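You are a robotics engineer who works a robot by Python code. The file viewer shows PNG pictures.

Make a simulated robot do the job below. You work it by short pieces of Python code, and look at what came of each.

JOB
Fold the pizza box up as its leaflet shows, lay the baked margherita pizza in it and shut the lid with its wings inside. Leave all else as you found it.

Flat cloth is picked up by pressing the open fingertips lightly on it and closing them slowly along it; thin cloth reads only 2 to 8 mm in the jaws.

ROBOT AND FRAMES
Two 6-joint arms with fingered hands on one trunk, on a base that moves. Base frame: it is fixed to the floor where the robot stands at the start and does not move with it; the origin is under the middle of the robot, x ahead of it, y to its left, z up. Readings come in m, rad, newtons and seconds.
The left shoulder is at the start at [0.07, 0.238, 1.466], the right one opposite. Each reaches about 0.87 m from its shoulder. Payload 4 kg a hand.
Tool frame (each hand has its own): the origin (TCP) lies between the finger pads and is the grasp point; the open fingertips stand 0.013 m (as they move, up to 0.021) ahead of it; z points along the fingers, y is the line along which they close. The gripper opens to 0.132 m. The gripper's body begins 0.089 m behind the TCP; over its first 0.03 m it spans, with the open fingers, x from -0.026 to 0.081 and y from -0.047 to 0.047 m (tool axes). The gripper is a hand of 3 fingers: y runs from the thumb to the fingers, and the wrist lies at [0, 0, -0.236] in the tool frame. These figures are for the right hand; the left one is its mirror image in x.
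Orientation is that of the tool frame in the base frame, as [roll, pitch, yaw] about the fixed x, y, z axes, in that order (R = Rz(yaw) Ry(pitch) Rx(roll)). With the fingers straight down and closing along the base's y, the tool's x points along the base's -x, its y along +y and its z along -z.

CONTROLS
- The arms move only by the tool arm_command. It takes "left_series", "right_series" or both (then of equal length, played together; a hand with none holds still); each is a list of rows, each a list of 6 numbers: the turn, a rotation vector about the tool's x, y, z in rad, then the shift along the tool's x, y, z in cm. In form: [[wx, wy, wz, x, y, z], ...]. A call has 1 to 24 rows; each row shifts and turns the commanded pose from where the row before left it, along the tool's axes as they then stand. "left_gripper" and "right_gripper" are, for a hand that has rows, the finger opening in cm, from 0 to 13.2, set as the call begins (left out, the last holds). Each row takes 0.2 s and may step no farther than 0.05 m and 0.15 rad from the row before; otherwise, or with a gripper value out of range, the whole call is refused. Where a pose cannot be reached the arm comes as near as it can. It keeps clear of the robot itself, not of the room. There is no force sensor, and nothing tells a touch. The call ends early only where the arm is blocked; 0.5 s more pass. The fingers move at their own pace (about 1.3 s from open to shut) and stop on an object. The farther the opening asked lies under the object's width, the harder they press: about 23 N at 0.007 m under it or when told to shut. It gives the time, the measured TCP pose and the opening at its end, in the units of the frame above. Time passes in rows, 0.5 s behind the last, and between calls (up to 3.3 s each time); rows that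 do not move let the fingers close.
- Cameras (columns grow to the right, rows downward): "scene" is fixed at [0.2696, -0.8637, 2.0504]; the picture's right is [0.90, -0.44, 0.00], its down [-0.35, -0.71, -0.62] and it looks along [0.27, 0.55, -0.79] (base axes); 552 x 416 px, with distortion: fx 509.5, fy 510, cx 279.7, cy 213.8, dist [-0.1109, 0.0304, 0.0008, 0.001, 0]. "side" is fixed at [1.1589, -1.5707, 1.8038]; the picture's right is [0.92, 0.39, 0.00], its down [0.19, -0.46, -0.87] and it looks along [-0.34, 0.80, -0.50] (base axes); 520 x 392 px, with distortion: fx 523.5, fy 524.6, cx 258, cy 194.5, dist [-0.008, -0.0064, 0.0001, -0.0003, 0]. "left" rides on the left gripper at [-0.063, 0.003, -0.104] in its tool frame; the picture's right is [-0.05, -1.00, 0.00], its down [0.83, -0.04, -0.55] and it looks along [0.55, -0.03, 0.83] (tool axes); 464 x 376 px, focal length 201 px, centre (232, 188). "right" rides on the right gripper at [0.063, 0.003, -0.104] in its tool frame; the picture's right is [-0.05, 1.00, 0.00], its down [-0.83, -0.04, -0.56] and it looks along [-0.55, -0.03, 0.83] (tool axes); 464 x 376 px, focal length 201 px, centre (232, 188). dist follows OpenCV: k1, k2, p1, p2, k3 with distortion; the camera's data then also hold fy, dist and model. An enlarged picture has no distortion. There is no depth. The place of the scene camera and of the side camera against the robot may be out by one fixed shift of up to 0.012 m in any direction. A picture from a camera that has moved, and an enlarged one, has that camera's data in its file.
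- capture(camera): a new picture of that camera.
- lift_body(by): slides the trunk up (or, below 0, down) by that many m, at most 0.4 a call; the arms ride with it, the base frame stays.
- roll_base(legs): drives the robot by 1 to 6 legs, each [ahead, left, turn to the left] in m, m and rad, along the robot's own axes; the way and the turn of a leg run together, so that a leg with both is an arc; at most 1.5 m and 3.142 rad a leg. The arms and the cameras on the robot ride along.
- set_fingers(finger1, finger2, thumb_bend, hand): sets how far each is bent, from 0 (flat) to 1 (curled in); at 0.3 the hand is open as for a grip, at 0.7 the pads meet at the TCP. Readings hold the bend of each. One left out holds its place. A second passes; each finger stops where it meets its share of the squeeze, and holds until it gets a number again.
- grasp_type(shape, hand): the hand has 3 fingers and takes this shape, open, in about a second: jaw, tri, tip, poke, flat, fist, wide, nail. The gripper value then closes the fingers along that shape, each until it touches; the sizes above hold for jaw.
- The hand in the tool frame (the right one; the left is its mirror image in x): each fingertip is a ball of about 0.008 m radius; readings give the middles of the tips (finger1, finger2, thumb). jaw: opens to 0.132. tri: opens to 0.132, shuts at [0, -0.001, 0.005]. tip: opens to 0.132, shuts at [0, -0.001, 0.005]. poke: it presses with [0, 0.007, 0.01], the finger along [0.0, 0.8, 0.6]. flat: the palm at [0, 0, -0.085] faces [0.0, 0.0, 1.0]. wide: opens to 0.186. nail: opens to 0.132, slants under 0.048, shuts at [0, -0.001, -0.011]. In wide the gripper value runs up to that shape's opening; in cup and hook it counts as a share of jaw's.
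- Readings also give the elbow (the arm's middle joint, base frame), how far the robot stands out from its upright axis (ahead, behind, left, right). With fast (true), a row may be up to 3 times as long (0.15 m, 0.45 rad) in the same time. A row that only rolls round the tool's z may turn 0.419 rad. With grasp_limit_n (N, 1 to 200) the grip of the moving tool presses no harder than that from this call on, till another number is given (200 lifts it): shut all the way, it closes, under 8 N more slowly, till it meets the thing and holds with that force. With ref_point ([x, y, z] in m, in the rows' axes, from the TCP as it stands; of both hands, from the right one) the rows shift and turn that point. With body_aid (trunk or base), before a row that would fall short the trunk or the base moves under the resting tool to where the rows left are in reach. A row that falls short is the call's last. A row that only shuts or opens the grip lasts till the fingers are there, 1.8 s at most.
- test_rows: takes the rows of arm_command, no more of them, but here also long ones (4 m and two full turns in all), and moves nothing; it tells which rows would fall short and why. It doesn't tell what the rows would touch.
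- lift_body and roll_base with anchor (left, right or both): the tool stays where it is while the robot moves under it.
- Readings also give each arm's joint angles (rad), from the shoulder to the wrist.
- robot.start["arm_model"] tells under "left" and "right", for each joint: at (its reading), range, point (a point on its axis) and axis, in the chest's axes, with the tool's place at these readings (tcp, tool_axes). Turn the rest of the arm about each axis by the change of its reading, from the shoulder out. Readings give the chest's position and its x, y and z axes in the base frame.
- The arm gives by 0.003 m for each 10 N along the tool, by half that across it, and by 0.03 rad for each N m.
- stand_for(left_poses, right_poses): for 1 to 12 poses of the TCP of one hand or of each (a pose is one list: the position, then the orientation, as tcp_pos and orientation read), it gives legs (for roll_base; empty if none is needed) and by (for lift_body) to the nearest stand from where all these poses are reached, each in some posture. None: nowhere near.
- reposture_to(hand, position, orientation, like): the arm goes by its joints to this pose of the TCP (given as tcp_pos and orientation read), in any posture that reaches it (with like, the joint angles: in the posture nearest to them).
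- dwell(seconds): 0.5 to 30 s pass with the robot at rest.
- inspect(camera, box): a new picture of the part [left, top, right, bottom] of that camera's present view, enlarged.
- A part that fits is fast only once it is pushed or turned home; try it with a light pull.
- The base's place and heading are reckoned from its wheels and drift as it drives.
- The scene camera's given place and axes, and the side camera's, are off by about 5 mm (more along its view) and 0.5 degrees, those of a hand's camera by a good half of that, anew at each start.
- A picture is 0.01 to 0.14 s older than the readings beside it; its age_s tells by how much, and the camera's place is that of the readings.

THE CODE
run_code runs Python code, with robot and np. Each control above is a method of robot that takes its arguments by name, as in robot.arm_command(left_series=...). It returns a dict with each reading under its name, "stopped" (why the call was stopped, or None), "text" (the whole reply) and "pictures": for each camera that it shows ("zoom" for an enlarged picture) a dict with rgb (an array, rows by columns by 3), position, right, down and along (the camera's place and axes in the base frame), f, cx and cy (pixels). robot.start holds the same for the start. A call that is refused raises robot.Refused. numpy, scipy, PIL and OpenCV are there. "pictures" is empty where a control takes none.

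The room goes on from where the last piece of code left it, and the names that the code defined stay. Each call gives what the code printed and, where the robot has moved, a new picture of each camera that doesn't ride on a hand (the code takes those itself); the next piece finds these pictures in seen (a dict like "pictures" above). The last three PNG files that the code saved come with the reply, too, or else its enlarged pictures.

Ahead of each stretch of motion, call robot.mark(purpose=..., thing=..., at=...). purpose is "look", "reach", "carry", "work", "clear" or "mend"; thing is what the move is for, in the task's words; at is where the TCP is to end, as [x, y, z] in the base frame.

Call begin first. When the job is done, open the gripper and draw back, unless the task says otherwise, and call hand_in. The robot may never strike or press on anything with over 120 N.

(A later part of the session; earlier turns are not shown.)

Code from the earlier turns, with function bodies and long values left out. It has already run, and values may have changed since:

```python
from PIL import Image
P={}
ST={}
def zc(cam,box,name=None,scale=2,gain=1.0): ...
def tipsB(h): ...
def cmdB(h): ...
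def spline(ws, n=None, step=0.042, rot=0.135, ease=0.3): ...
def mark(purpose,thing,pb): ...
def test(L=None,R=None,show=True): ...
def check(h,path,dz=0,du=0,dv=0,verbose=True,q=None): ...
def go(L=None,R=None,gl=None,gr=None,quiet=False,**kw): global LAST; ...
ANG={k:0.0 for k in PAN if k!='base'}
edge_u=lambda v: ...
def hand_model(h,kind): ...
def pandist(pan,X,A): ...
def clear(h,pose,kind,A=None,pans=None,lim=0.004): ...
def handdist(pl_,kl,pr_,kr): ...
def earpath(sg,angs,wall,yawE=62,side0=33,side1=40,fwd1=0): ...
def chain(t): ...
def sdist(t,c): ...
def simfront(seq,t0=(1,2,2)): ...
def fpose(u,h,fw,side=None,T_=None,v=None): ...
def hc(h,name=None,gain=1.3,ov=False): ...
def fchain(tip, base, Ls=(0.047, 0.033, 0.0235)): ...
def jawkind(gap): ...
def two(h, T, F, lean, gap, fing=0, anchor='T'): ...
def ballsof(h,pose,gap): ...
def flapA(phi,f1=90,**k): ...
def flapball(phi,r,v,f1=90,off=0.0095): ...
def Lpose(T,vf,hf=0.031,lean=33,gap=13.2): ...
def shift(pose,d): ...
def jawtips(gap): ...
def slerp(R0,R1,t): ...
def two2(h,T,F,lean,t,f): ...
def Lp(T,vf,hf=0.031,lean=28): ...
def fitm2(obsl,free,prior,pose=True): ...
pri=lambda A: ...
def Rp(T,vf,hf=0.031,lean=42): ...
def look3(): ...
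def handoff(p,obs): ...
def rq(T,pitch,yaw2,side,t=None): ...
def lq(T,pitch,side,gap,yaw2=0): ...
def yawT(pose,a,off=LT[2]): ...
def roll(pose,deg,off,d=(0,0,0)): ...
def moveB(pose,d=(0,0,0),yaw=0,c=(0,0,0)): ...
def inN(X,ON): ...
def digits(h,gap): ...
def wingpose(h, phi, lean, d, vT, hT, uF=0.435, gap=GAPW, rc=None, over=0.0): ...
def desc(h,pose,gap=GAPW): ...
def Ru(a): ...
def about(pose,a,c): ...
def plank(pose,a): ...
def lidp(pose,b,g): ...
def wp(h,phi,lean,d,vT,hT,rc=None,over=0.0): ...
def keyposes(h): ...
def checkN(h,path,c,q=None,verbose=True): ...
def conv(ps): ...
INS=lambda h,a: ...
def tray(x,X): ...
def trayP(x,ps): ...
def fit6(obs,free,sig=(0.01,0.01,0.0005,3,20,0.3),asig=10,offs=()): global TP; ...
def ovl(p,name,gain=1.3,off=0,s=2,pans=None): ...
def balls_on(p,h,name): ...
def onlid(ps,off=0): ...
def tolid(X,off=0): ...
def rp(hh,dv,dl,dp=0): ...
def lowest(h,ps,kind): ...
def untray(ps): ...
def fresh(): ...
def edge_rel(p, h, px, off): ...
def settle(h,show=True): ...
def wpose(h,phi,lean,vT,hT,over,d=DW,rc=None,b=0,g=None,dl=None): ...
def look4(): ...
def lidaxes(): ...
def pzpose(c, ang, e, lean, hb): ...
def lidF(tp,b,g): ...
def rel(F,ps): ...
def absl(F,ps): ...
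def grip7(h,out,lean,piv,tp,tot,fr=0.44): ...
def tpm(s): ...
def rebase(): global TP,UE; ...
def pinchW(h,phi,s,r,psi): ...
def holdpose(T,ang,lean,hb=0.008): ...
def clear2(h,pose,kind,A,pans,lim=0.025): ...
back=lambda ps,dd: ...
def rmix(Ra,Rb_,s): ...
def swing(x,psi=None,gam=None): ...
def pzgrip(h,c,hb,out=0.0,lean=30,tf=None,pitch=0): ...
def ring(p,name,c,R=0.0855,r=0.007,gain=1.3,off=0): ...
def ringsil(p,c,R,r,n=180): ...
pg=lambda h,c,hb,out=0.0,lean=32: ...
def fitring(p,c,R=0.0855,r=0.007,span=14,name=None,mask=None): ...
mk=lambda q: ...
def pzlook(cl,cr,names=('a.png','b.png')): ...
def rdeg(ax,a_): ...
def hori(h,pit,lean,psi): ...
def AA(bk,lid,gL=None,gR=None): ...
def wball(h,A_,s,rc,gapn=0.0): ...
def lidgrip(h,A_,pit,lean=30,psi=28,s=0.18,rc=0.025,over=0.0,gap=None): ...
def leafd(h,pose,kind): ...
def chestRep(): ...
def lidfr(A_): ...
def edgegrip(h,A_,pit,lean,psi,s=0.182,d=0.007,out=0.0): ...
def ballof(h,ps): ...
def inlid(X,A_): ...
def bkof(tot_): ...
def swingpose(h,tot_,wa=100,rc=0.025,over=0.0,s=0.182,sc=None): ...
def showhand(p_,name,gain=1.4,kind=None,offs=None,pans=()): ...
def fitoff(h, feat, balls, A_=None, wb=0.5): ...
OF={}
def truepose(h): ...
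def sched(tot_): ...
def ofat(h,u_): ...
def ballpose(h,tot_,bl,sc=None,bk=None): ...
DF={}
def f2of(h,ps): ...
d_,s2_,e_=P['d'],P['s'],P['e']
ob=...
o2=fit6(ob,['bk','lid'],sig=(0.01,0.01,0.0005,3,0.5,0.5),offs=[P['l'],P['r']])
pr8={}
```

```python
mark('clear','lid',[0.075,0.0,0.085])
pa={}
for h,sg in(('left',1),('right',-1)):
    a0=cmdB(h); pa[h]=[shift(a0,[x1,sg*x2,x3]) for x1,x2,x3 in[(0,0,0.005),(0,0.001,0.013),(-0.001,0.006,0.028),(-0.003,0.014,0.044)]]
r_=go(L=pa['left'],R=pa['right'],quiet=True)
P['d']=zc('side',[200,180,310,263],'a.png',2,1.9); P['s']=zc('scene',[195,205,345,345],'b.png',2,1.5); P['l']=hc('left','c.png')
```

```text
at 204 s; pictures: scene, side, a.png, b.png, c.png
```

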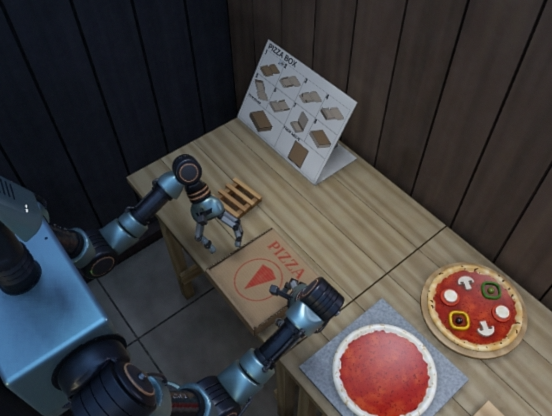

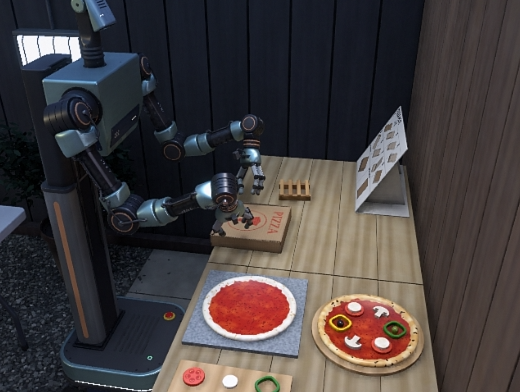

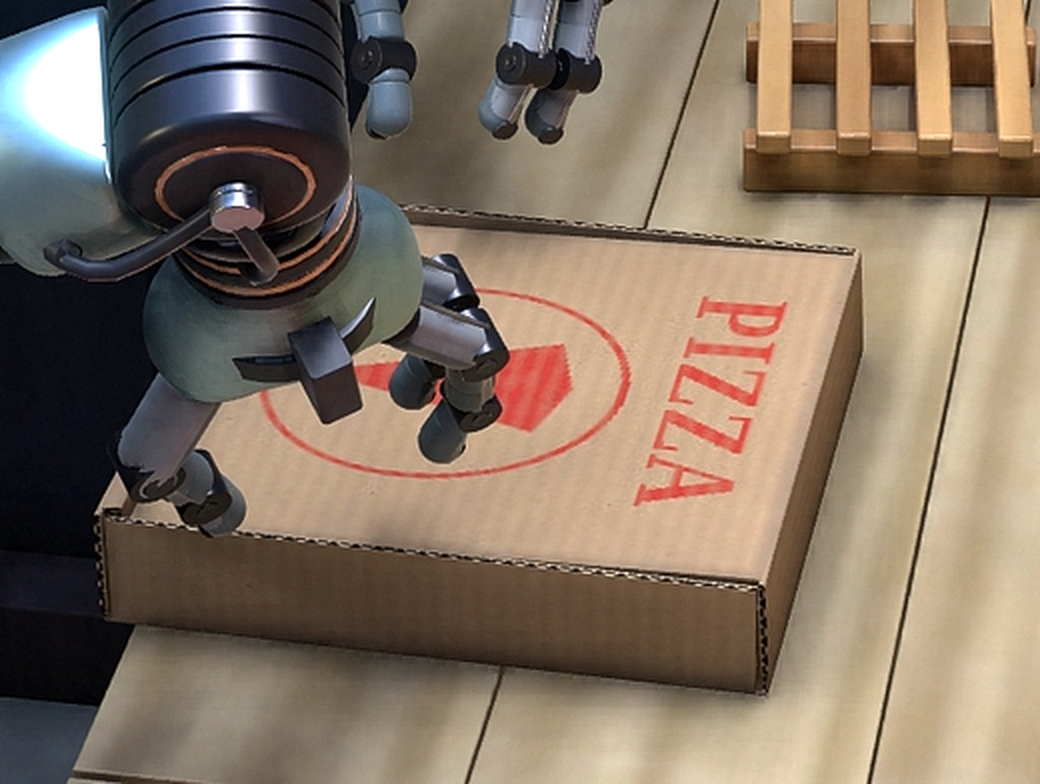

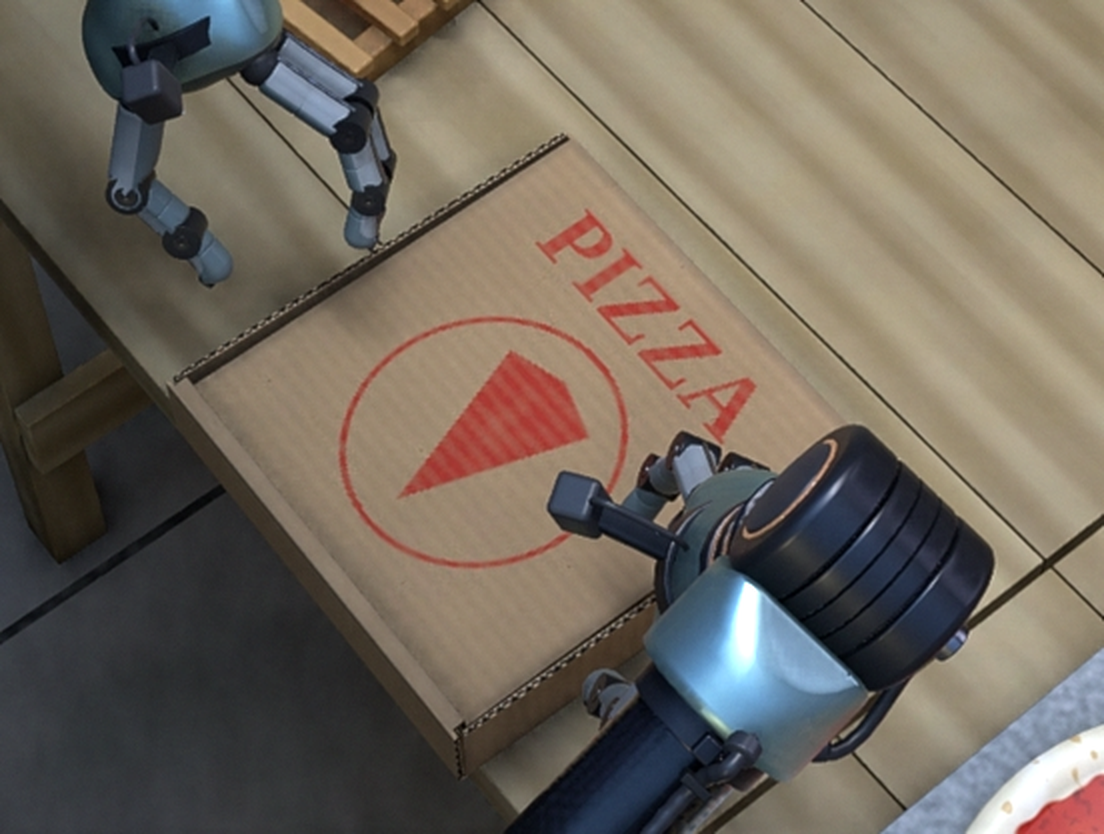

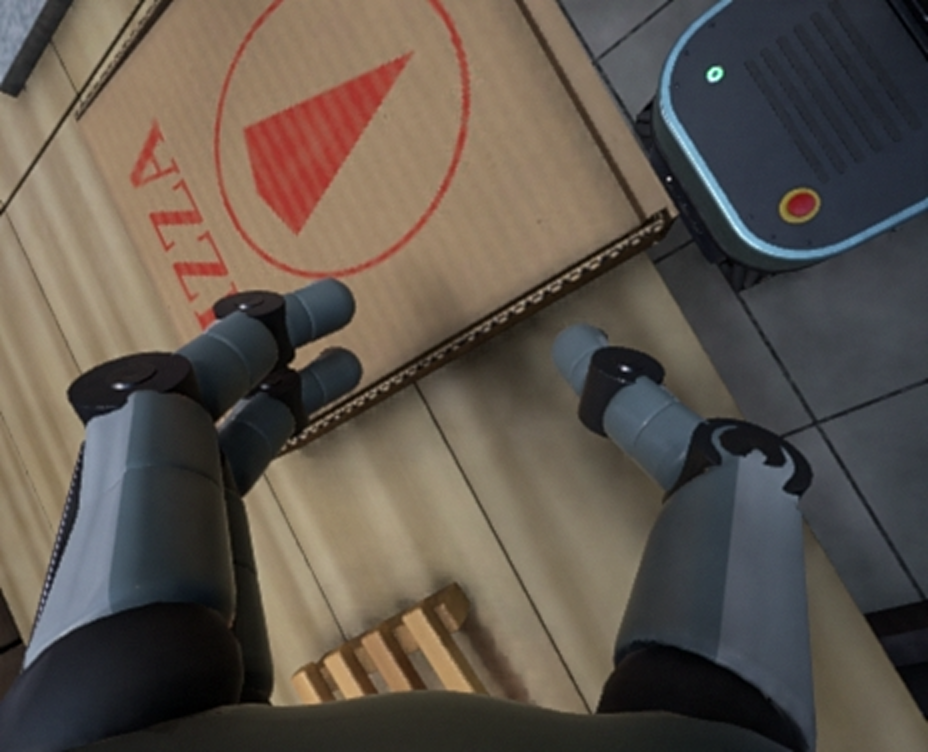

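```python
P['before']=P['d']
pa={}
for h,sg in(('left',1),('right',-1)):
    a0=cmdB(h); e_=(np.array([-0.02,sg*0.215,0.21]),hori(h,40,20,14)); w1=(a0[0]+[-0.018,sg*0.035,0.06],rmix(a0[1],e_[1],0.4))
    pa[h]=spline([a0,w1,e_],n=7); check(h,pa[h])
mark('clear','pizza box',[-0.02,0.0,0.21])
r_=go(L=pa['left'],R=pa['right'],gl=13.2,gr=13.2)
P['d']=zc('side',[200,180,310,263],'a.png',2,1.9); P['s']=zc('scene',[195,205,345,345],'b.png',2,1.5)
# compare the rest of the room with the start
st_=robot.start['pictures']; now=robot.capture(camera='scene')['pictures']['scene']['rgb']; now2=robot.capture(camera='side')['pictures']['side']['rgb']
top=np.hstack([st_['scene']['rgb'],now]); bot=np.hstack([st_['side']['rgb'],now2]); bot=np.pad(bot,((0,0),(0,top.shape[1]-bot.shape[1]),(0,0)))
Image.fromarray(np.clip(np.vstack([top,bot]).astype(float)*1.25,0,255).astype(np.uint8)).save('c.png')
```

```text
left 7 err 0.0177 margin 0.00 chest 0.265 elbow 1.81 q [-0.28  1.19  0.    2.51  0.92 -0.96  0.49]
right 7 err 0.0276 margin 0.00 chest 0.215 elbow 1.77 q [-0.29  1.16  0.    2.51  0.91 -0.98  0.5 ]
NOT RUN left hand would fall short: row 7 (row 7: joint 3 at its end (1 is at the shoulder); short by 0.022 m and 0.07 rad; the last pose is in reach with the trunk moved by 0.1 m; with body_aid the robot looks for a place from which the rows are in reach)
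right hand would fall short: row 6, 7 (row 6: joint 3 at its end (1 is at the shoulder); short by 0.008 m and 0.017 rad; the last pose is in reach with the trunk moved by 0.1 m; with body_aid the robot looks for a place from which the rows are in reach)
left fingertips at the last pose, as now bent (base frame): [[0.395, -0.045, 1.039], [0.4, -0.022, 1.037], [0.341, -0.027, 0.986]]
right fingertips at the last pose, as now bent (base frame): [[0.471, -0.424, 1.037], [0.485, -0.444, 1.035], [0.429, -0.463, 0.984]]
at 204 s; pictures: scene, side, a.png, b.png, c.png
```

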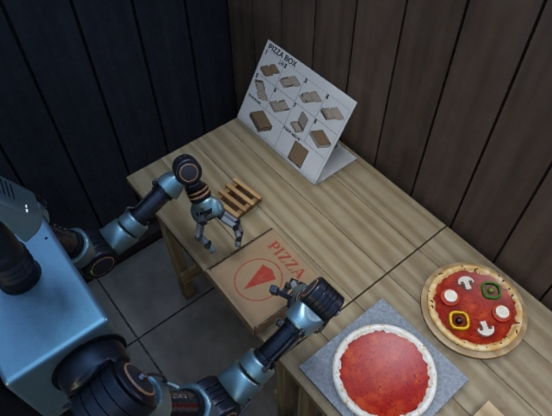

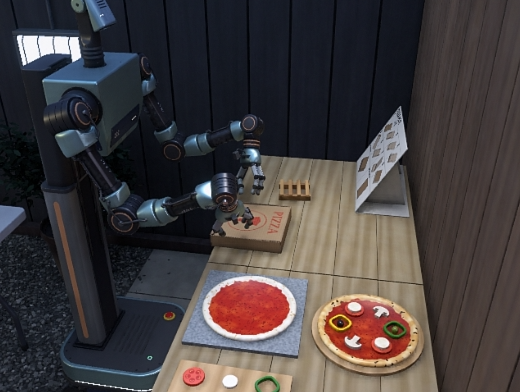

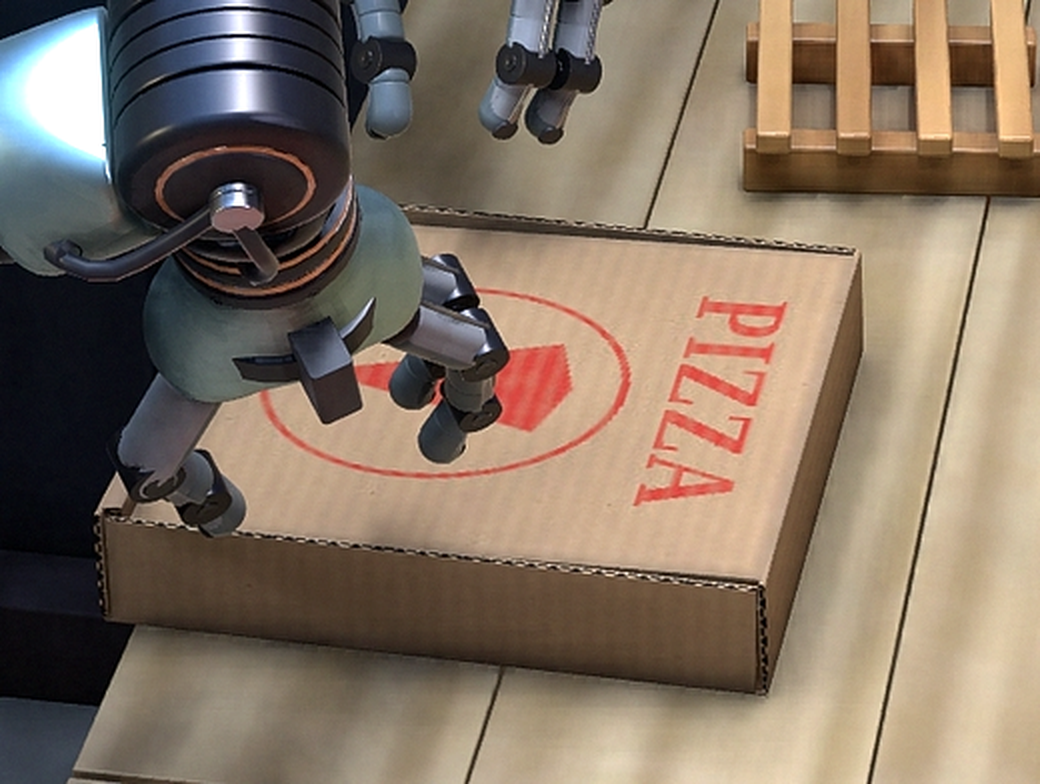

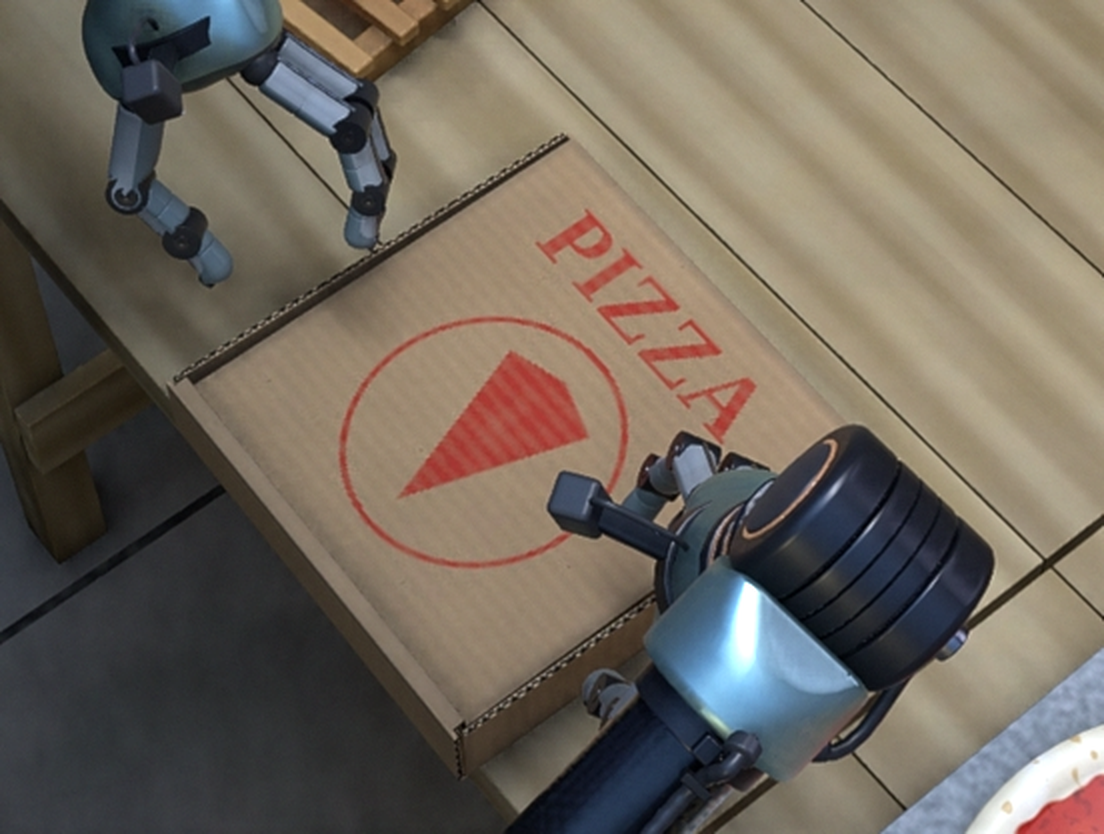

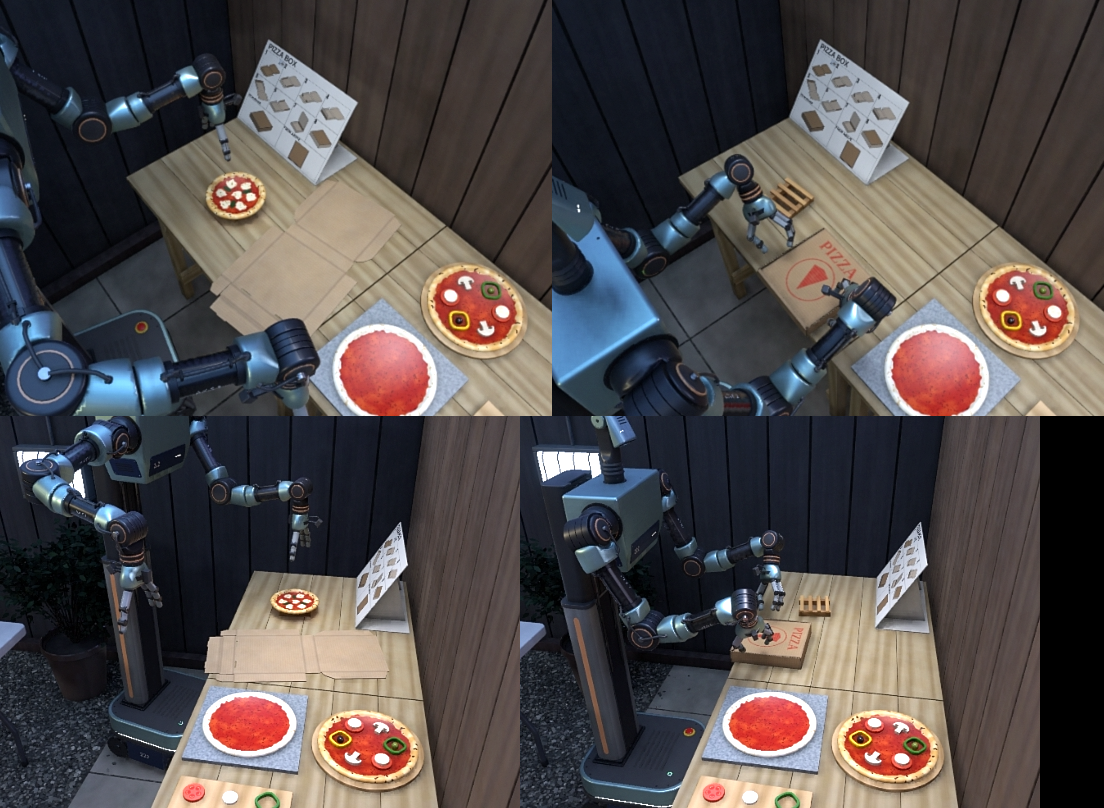

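```python
pa={}
for h,sg in(('left',1),('right',-1)):
    a0=cmdB(h); e_=(np.array([0.055,sg*0.20,0.205]),hori(h,32,24,22)); w1=(a0[0]+[-0.004,sg*0.028,0.055],rmix(a0[1],e_[1],0.45))
    pa[h]=spline([a0,w1,e_],n=6); check(h,pa[h])
mark('clear','pizza box',[0.055,0.0,0.205])
r_=go(L=pa['left'],R=pa['right'],gl=13.2,gr=13.2)
P['d']=zc('side',[200,180,310,263],'a.png',2,1.9); P['s']=zc('scene',[195,205,345,345],'b.png',2,1.5)
```

```text
left 6 err 0.0000 margin 0.12 chest 0.254 elbow 1.79 q [ 0.13  0.45  0.    2.27  0.83 -1.66 -0.05]
right 6 err 0.0000 margin 0.05 chest 0.206 elbow 1.76 q [ 0.1   0.45  0.    2.32  0.8  -1.65  0.  ]
left tcp [0.0521 0.2001 0.2084] err mm [-2.9  0.1  3.4] rot [0.003 0.002 0.007] gap 0.1318 q [0.126, 0.476, 0.0, 2.295, 0.846, -1.653, -0.019]
   tips [[0.1016, 0.1621, 0.2509], [0.1134, 0.1831, 0.2483], [0.0012, 0.2242, 0.1589]] tool [[-0.0121, 0.0742, 0.0062], [0.0121, 0.0739, 0.0055], [0.0004, -0.0749, 0.0041]]
right tcp [ 0.0528 -0.2004  0.2056] err mm [-2.2 -0.4  0.6] rot [-0.003  0.002 -0.006] gap 0.1316 q [0.093, 0.442, 0.0, 2.339, 0.785, -1.667, 0.01]
   tips [[0.1022, -0.1631, 0.2488], [0.1146, -0.1831, 0.2452], [0.0015, -0.2238, 0.1559]] tool [[0.0115, 0.0744, 0.0054], [-0.0123, 0.0742, 0.0061], [0.0004, -0.0751, 0.0044]]
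chest [-0.4244 -0.0126  0.4737] t 206.2
at 206 s; pictures: scene, side, a.png, b.png
```

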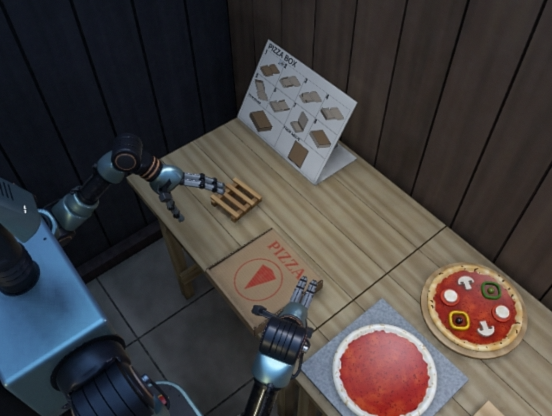

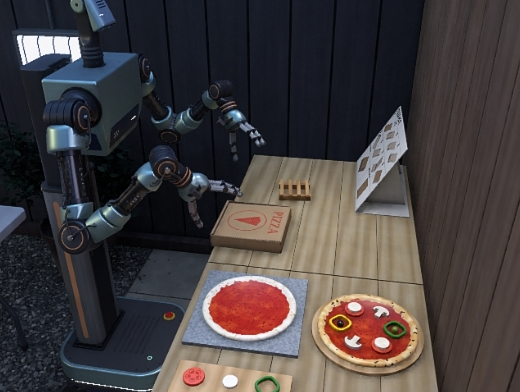

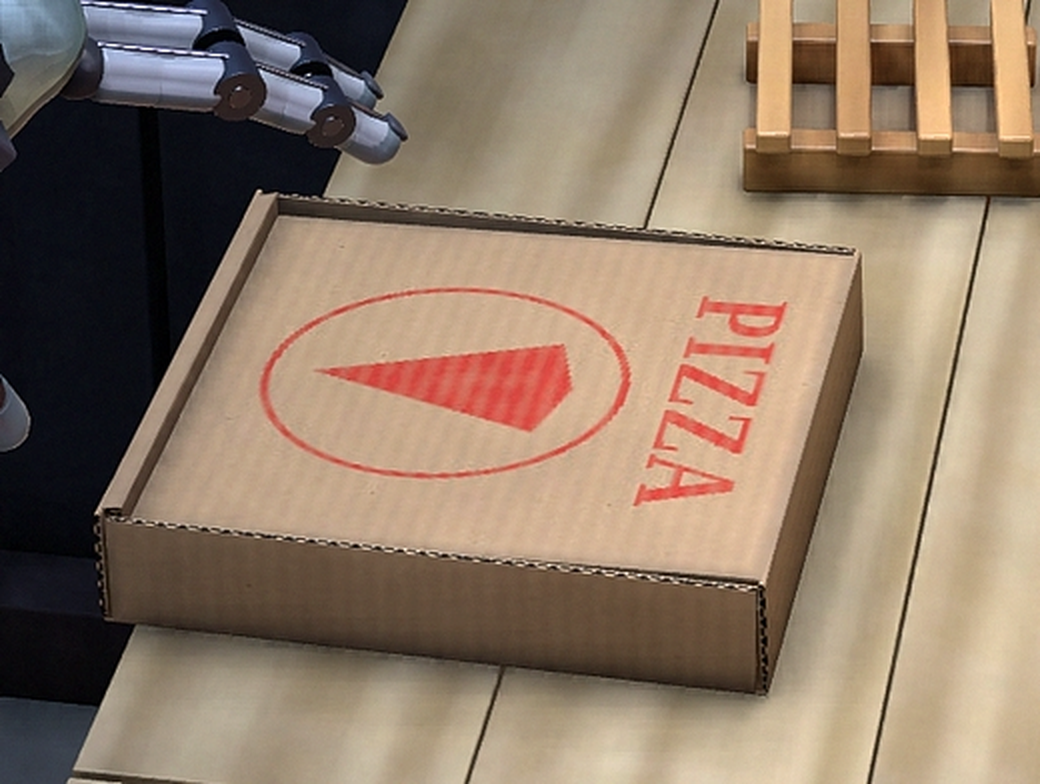

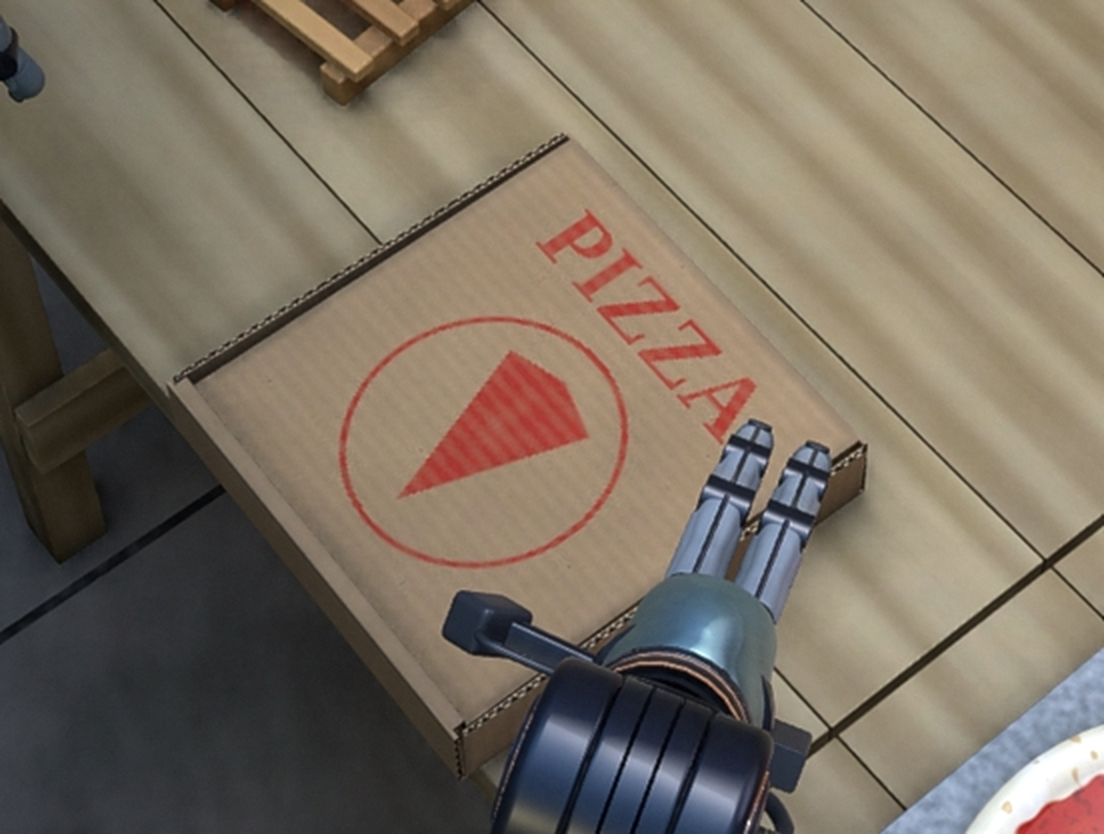

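Request:
hand_in()

```text
Handed in.
```

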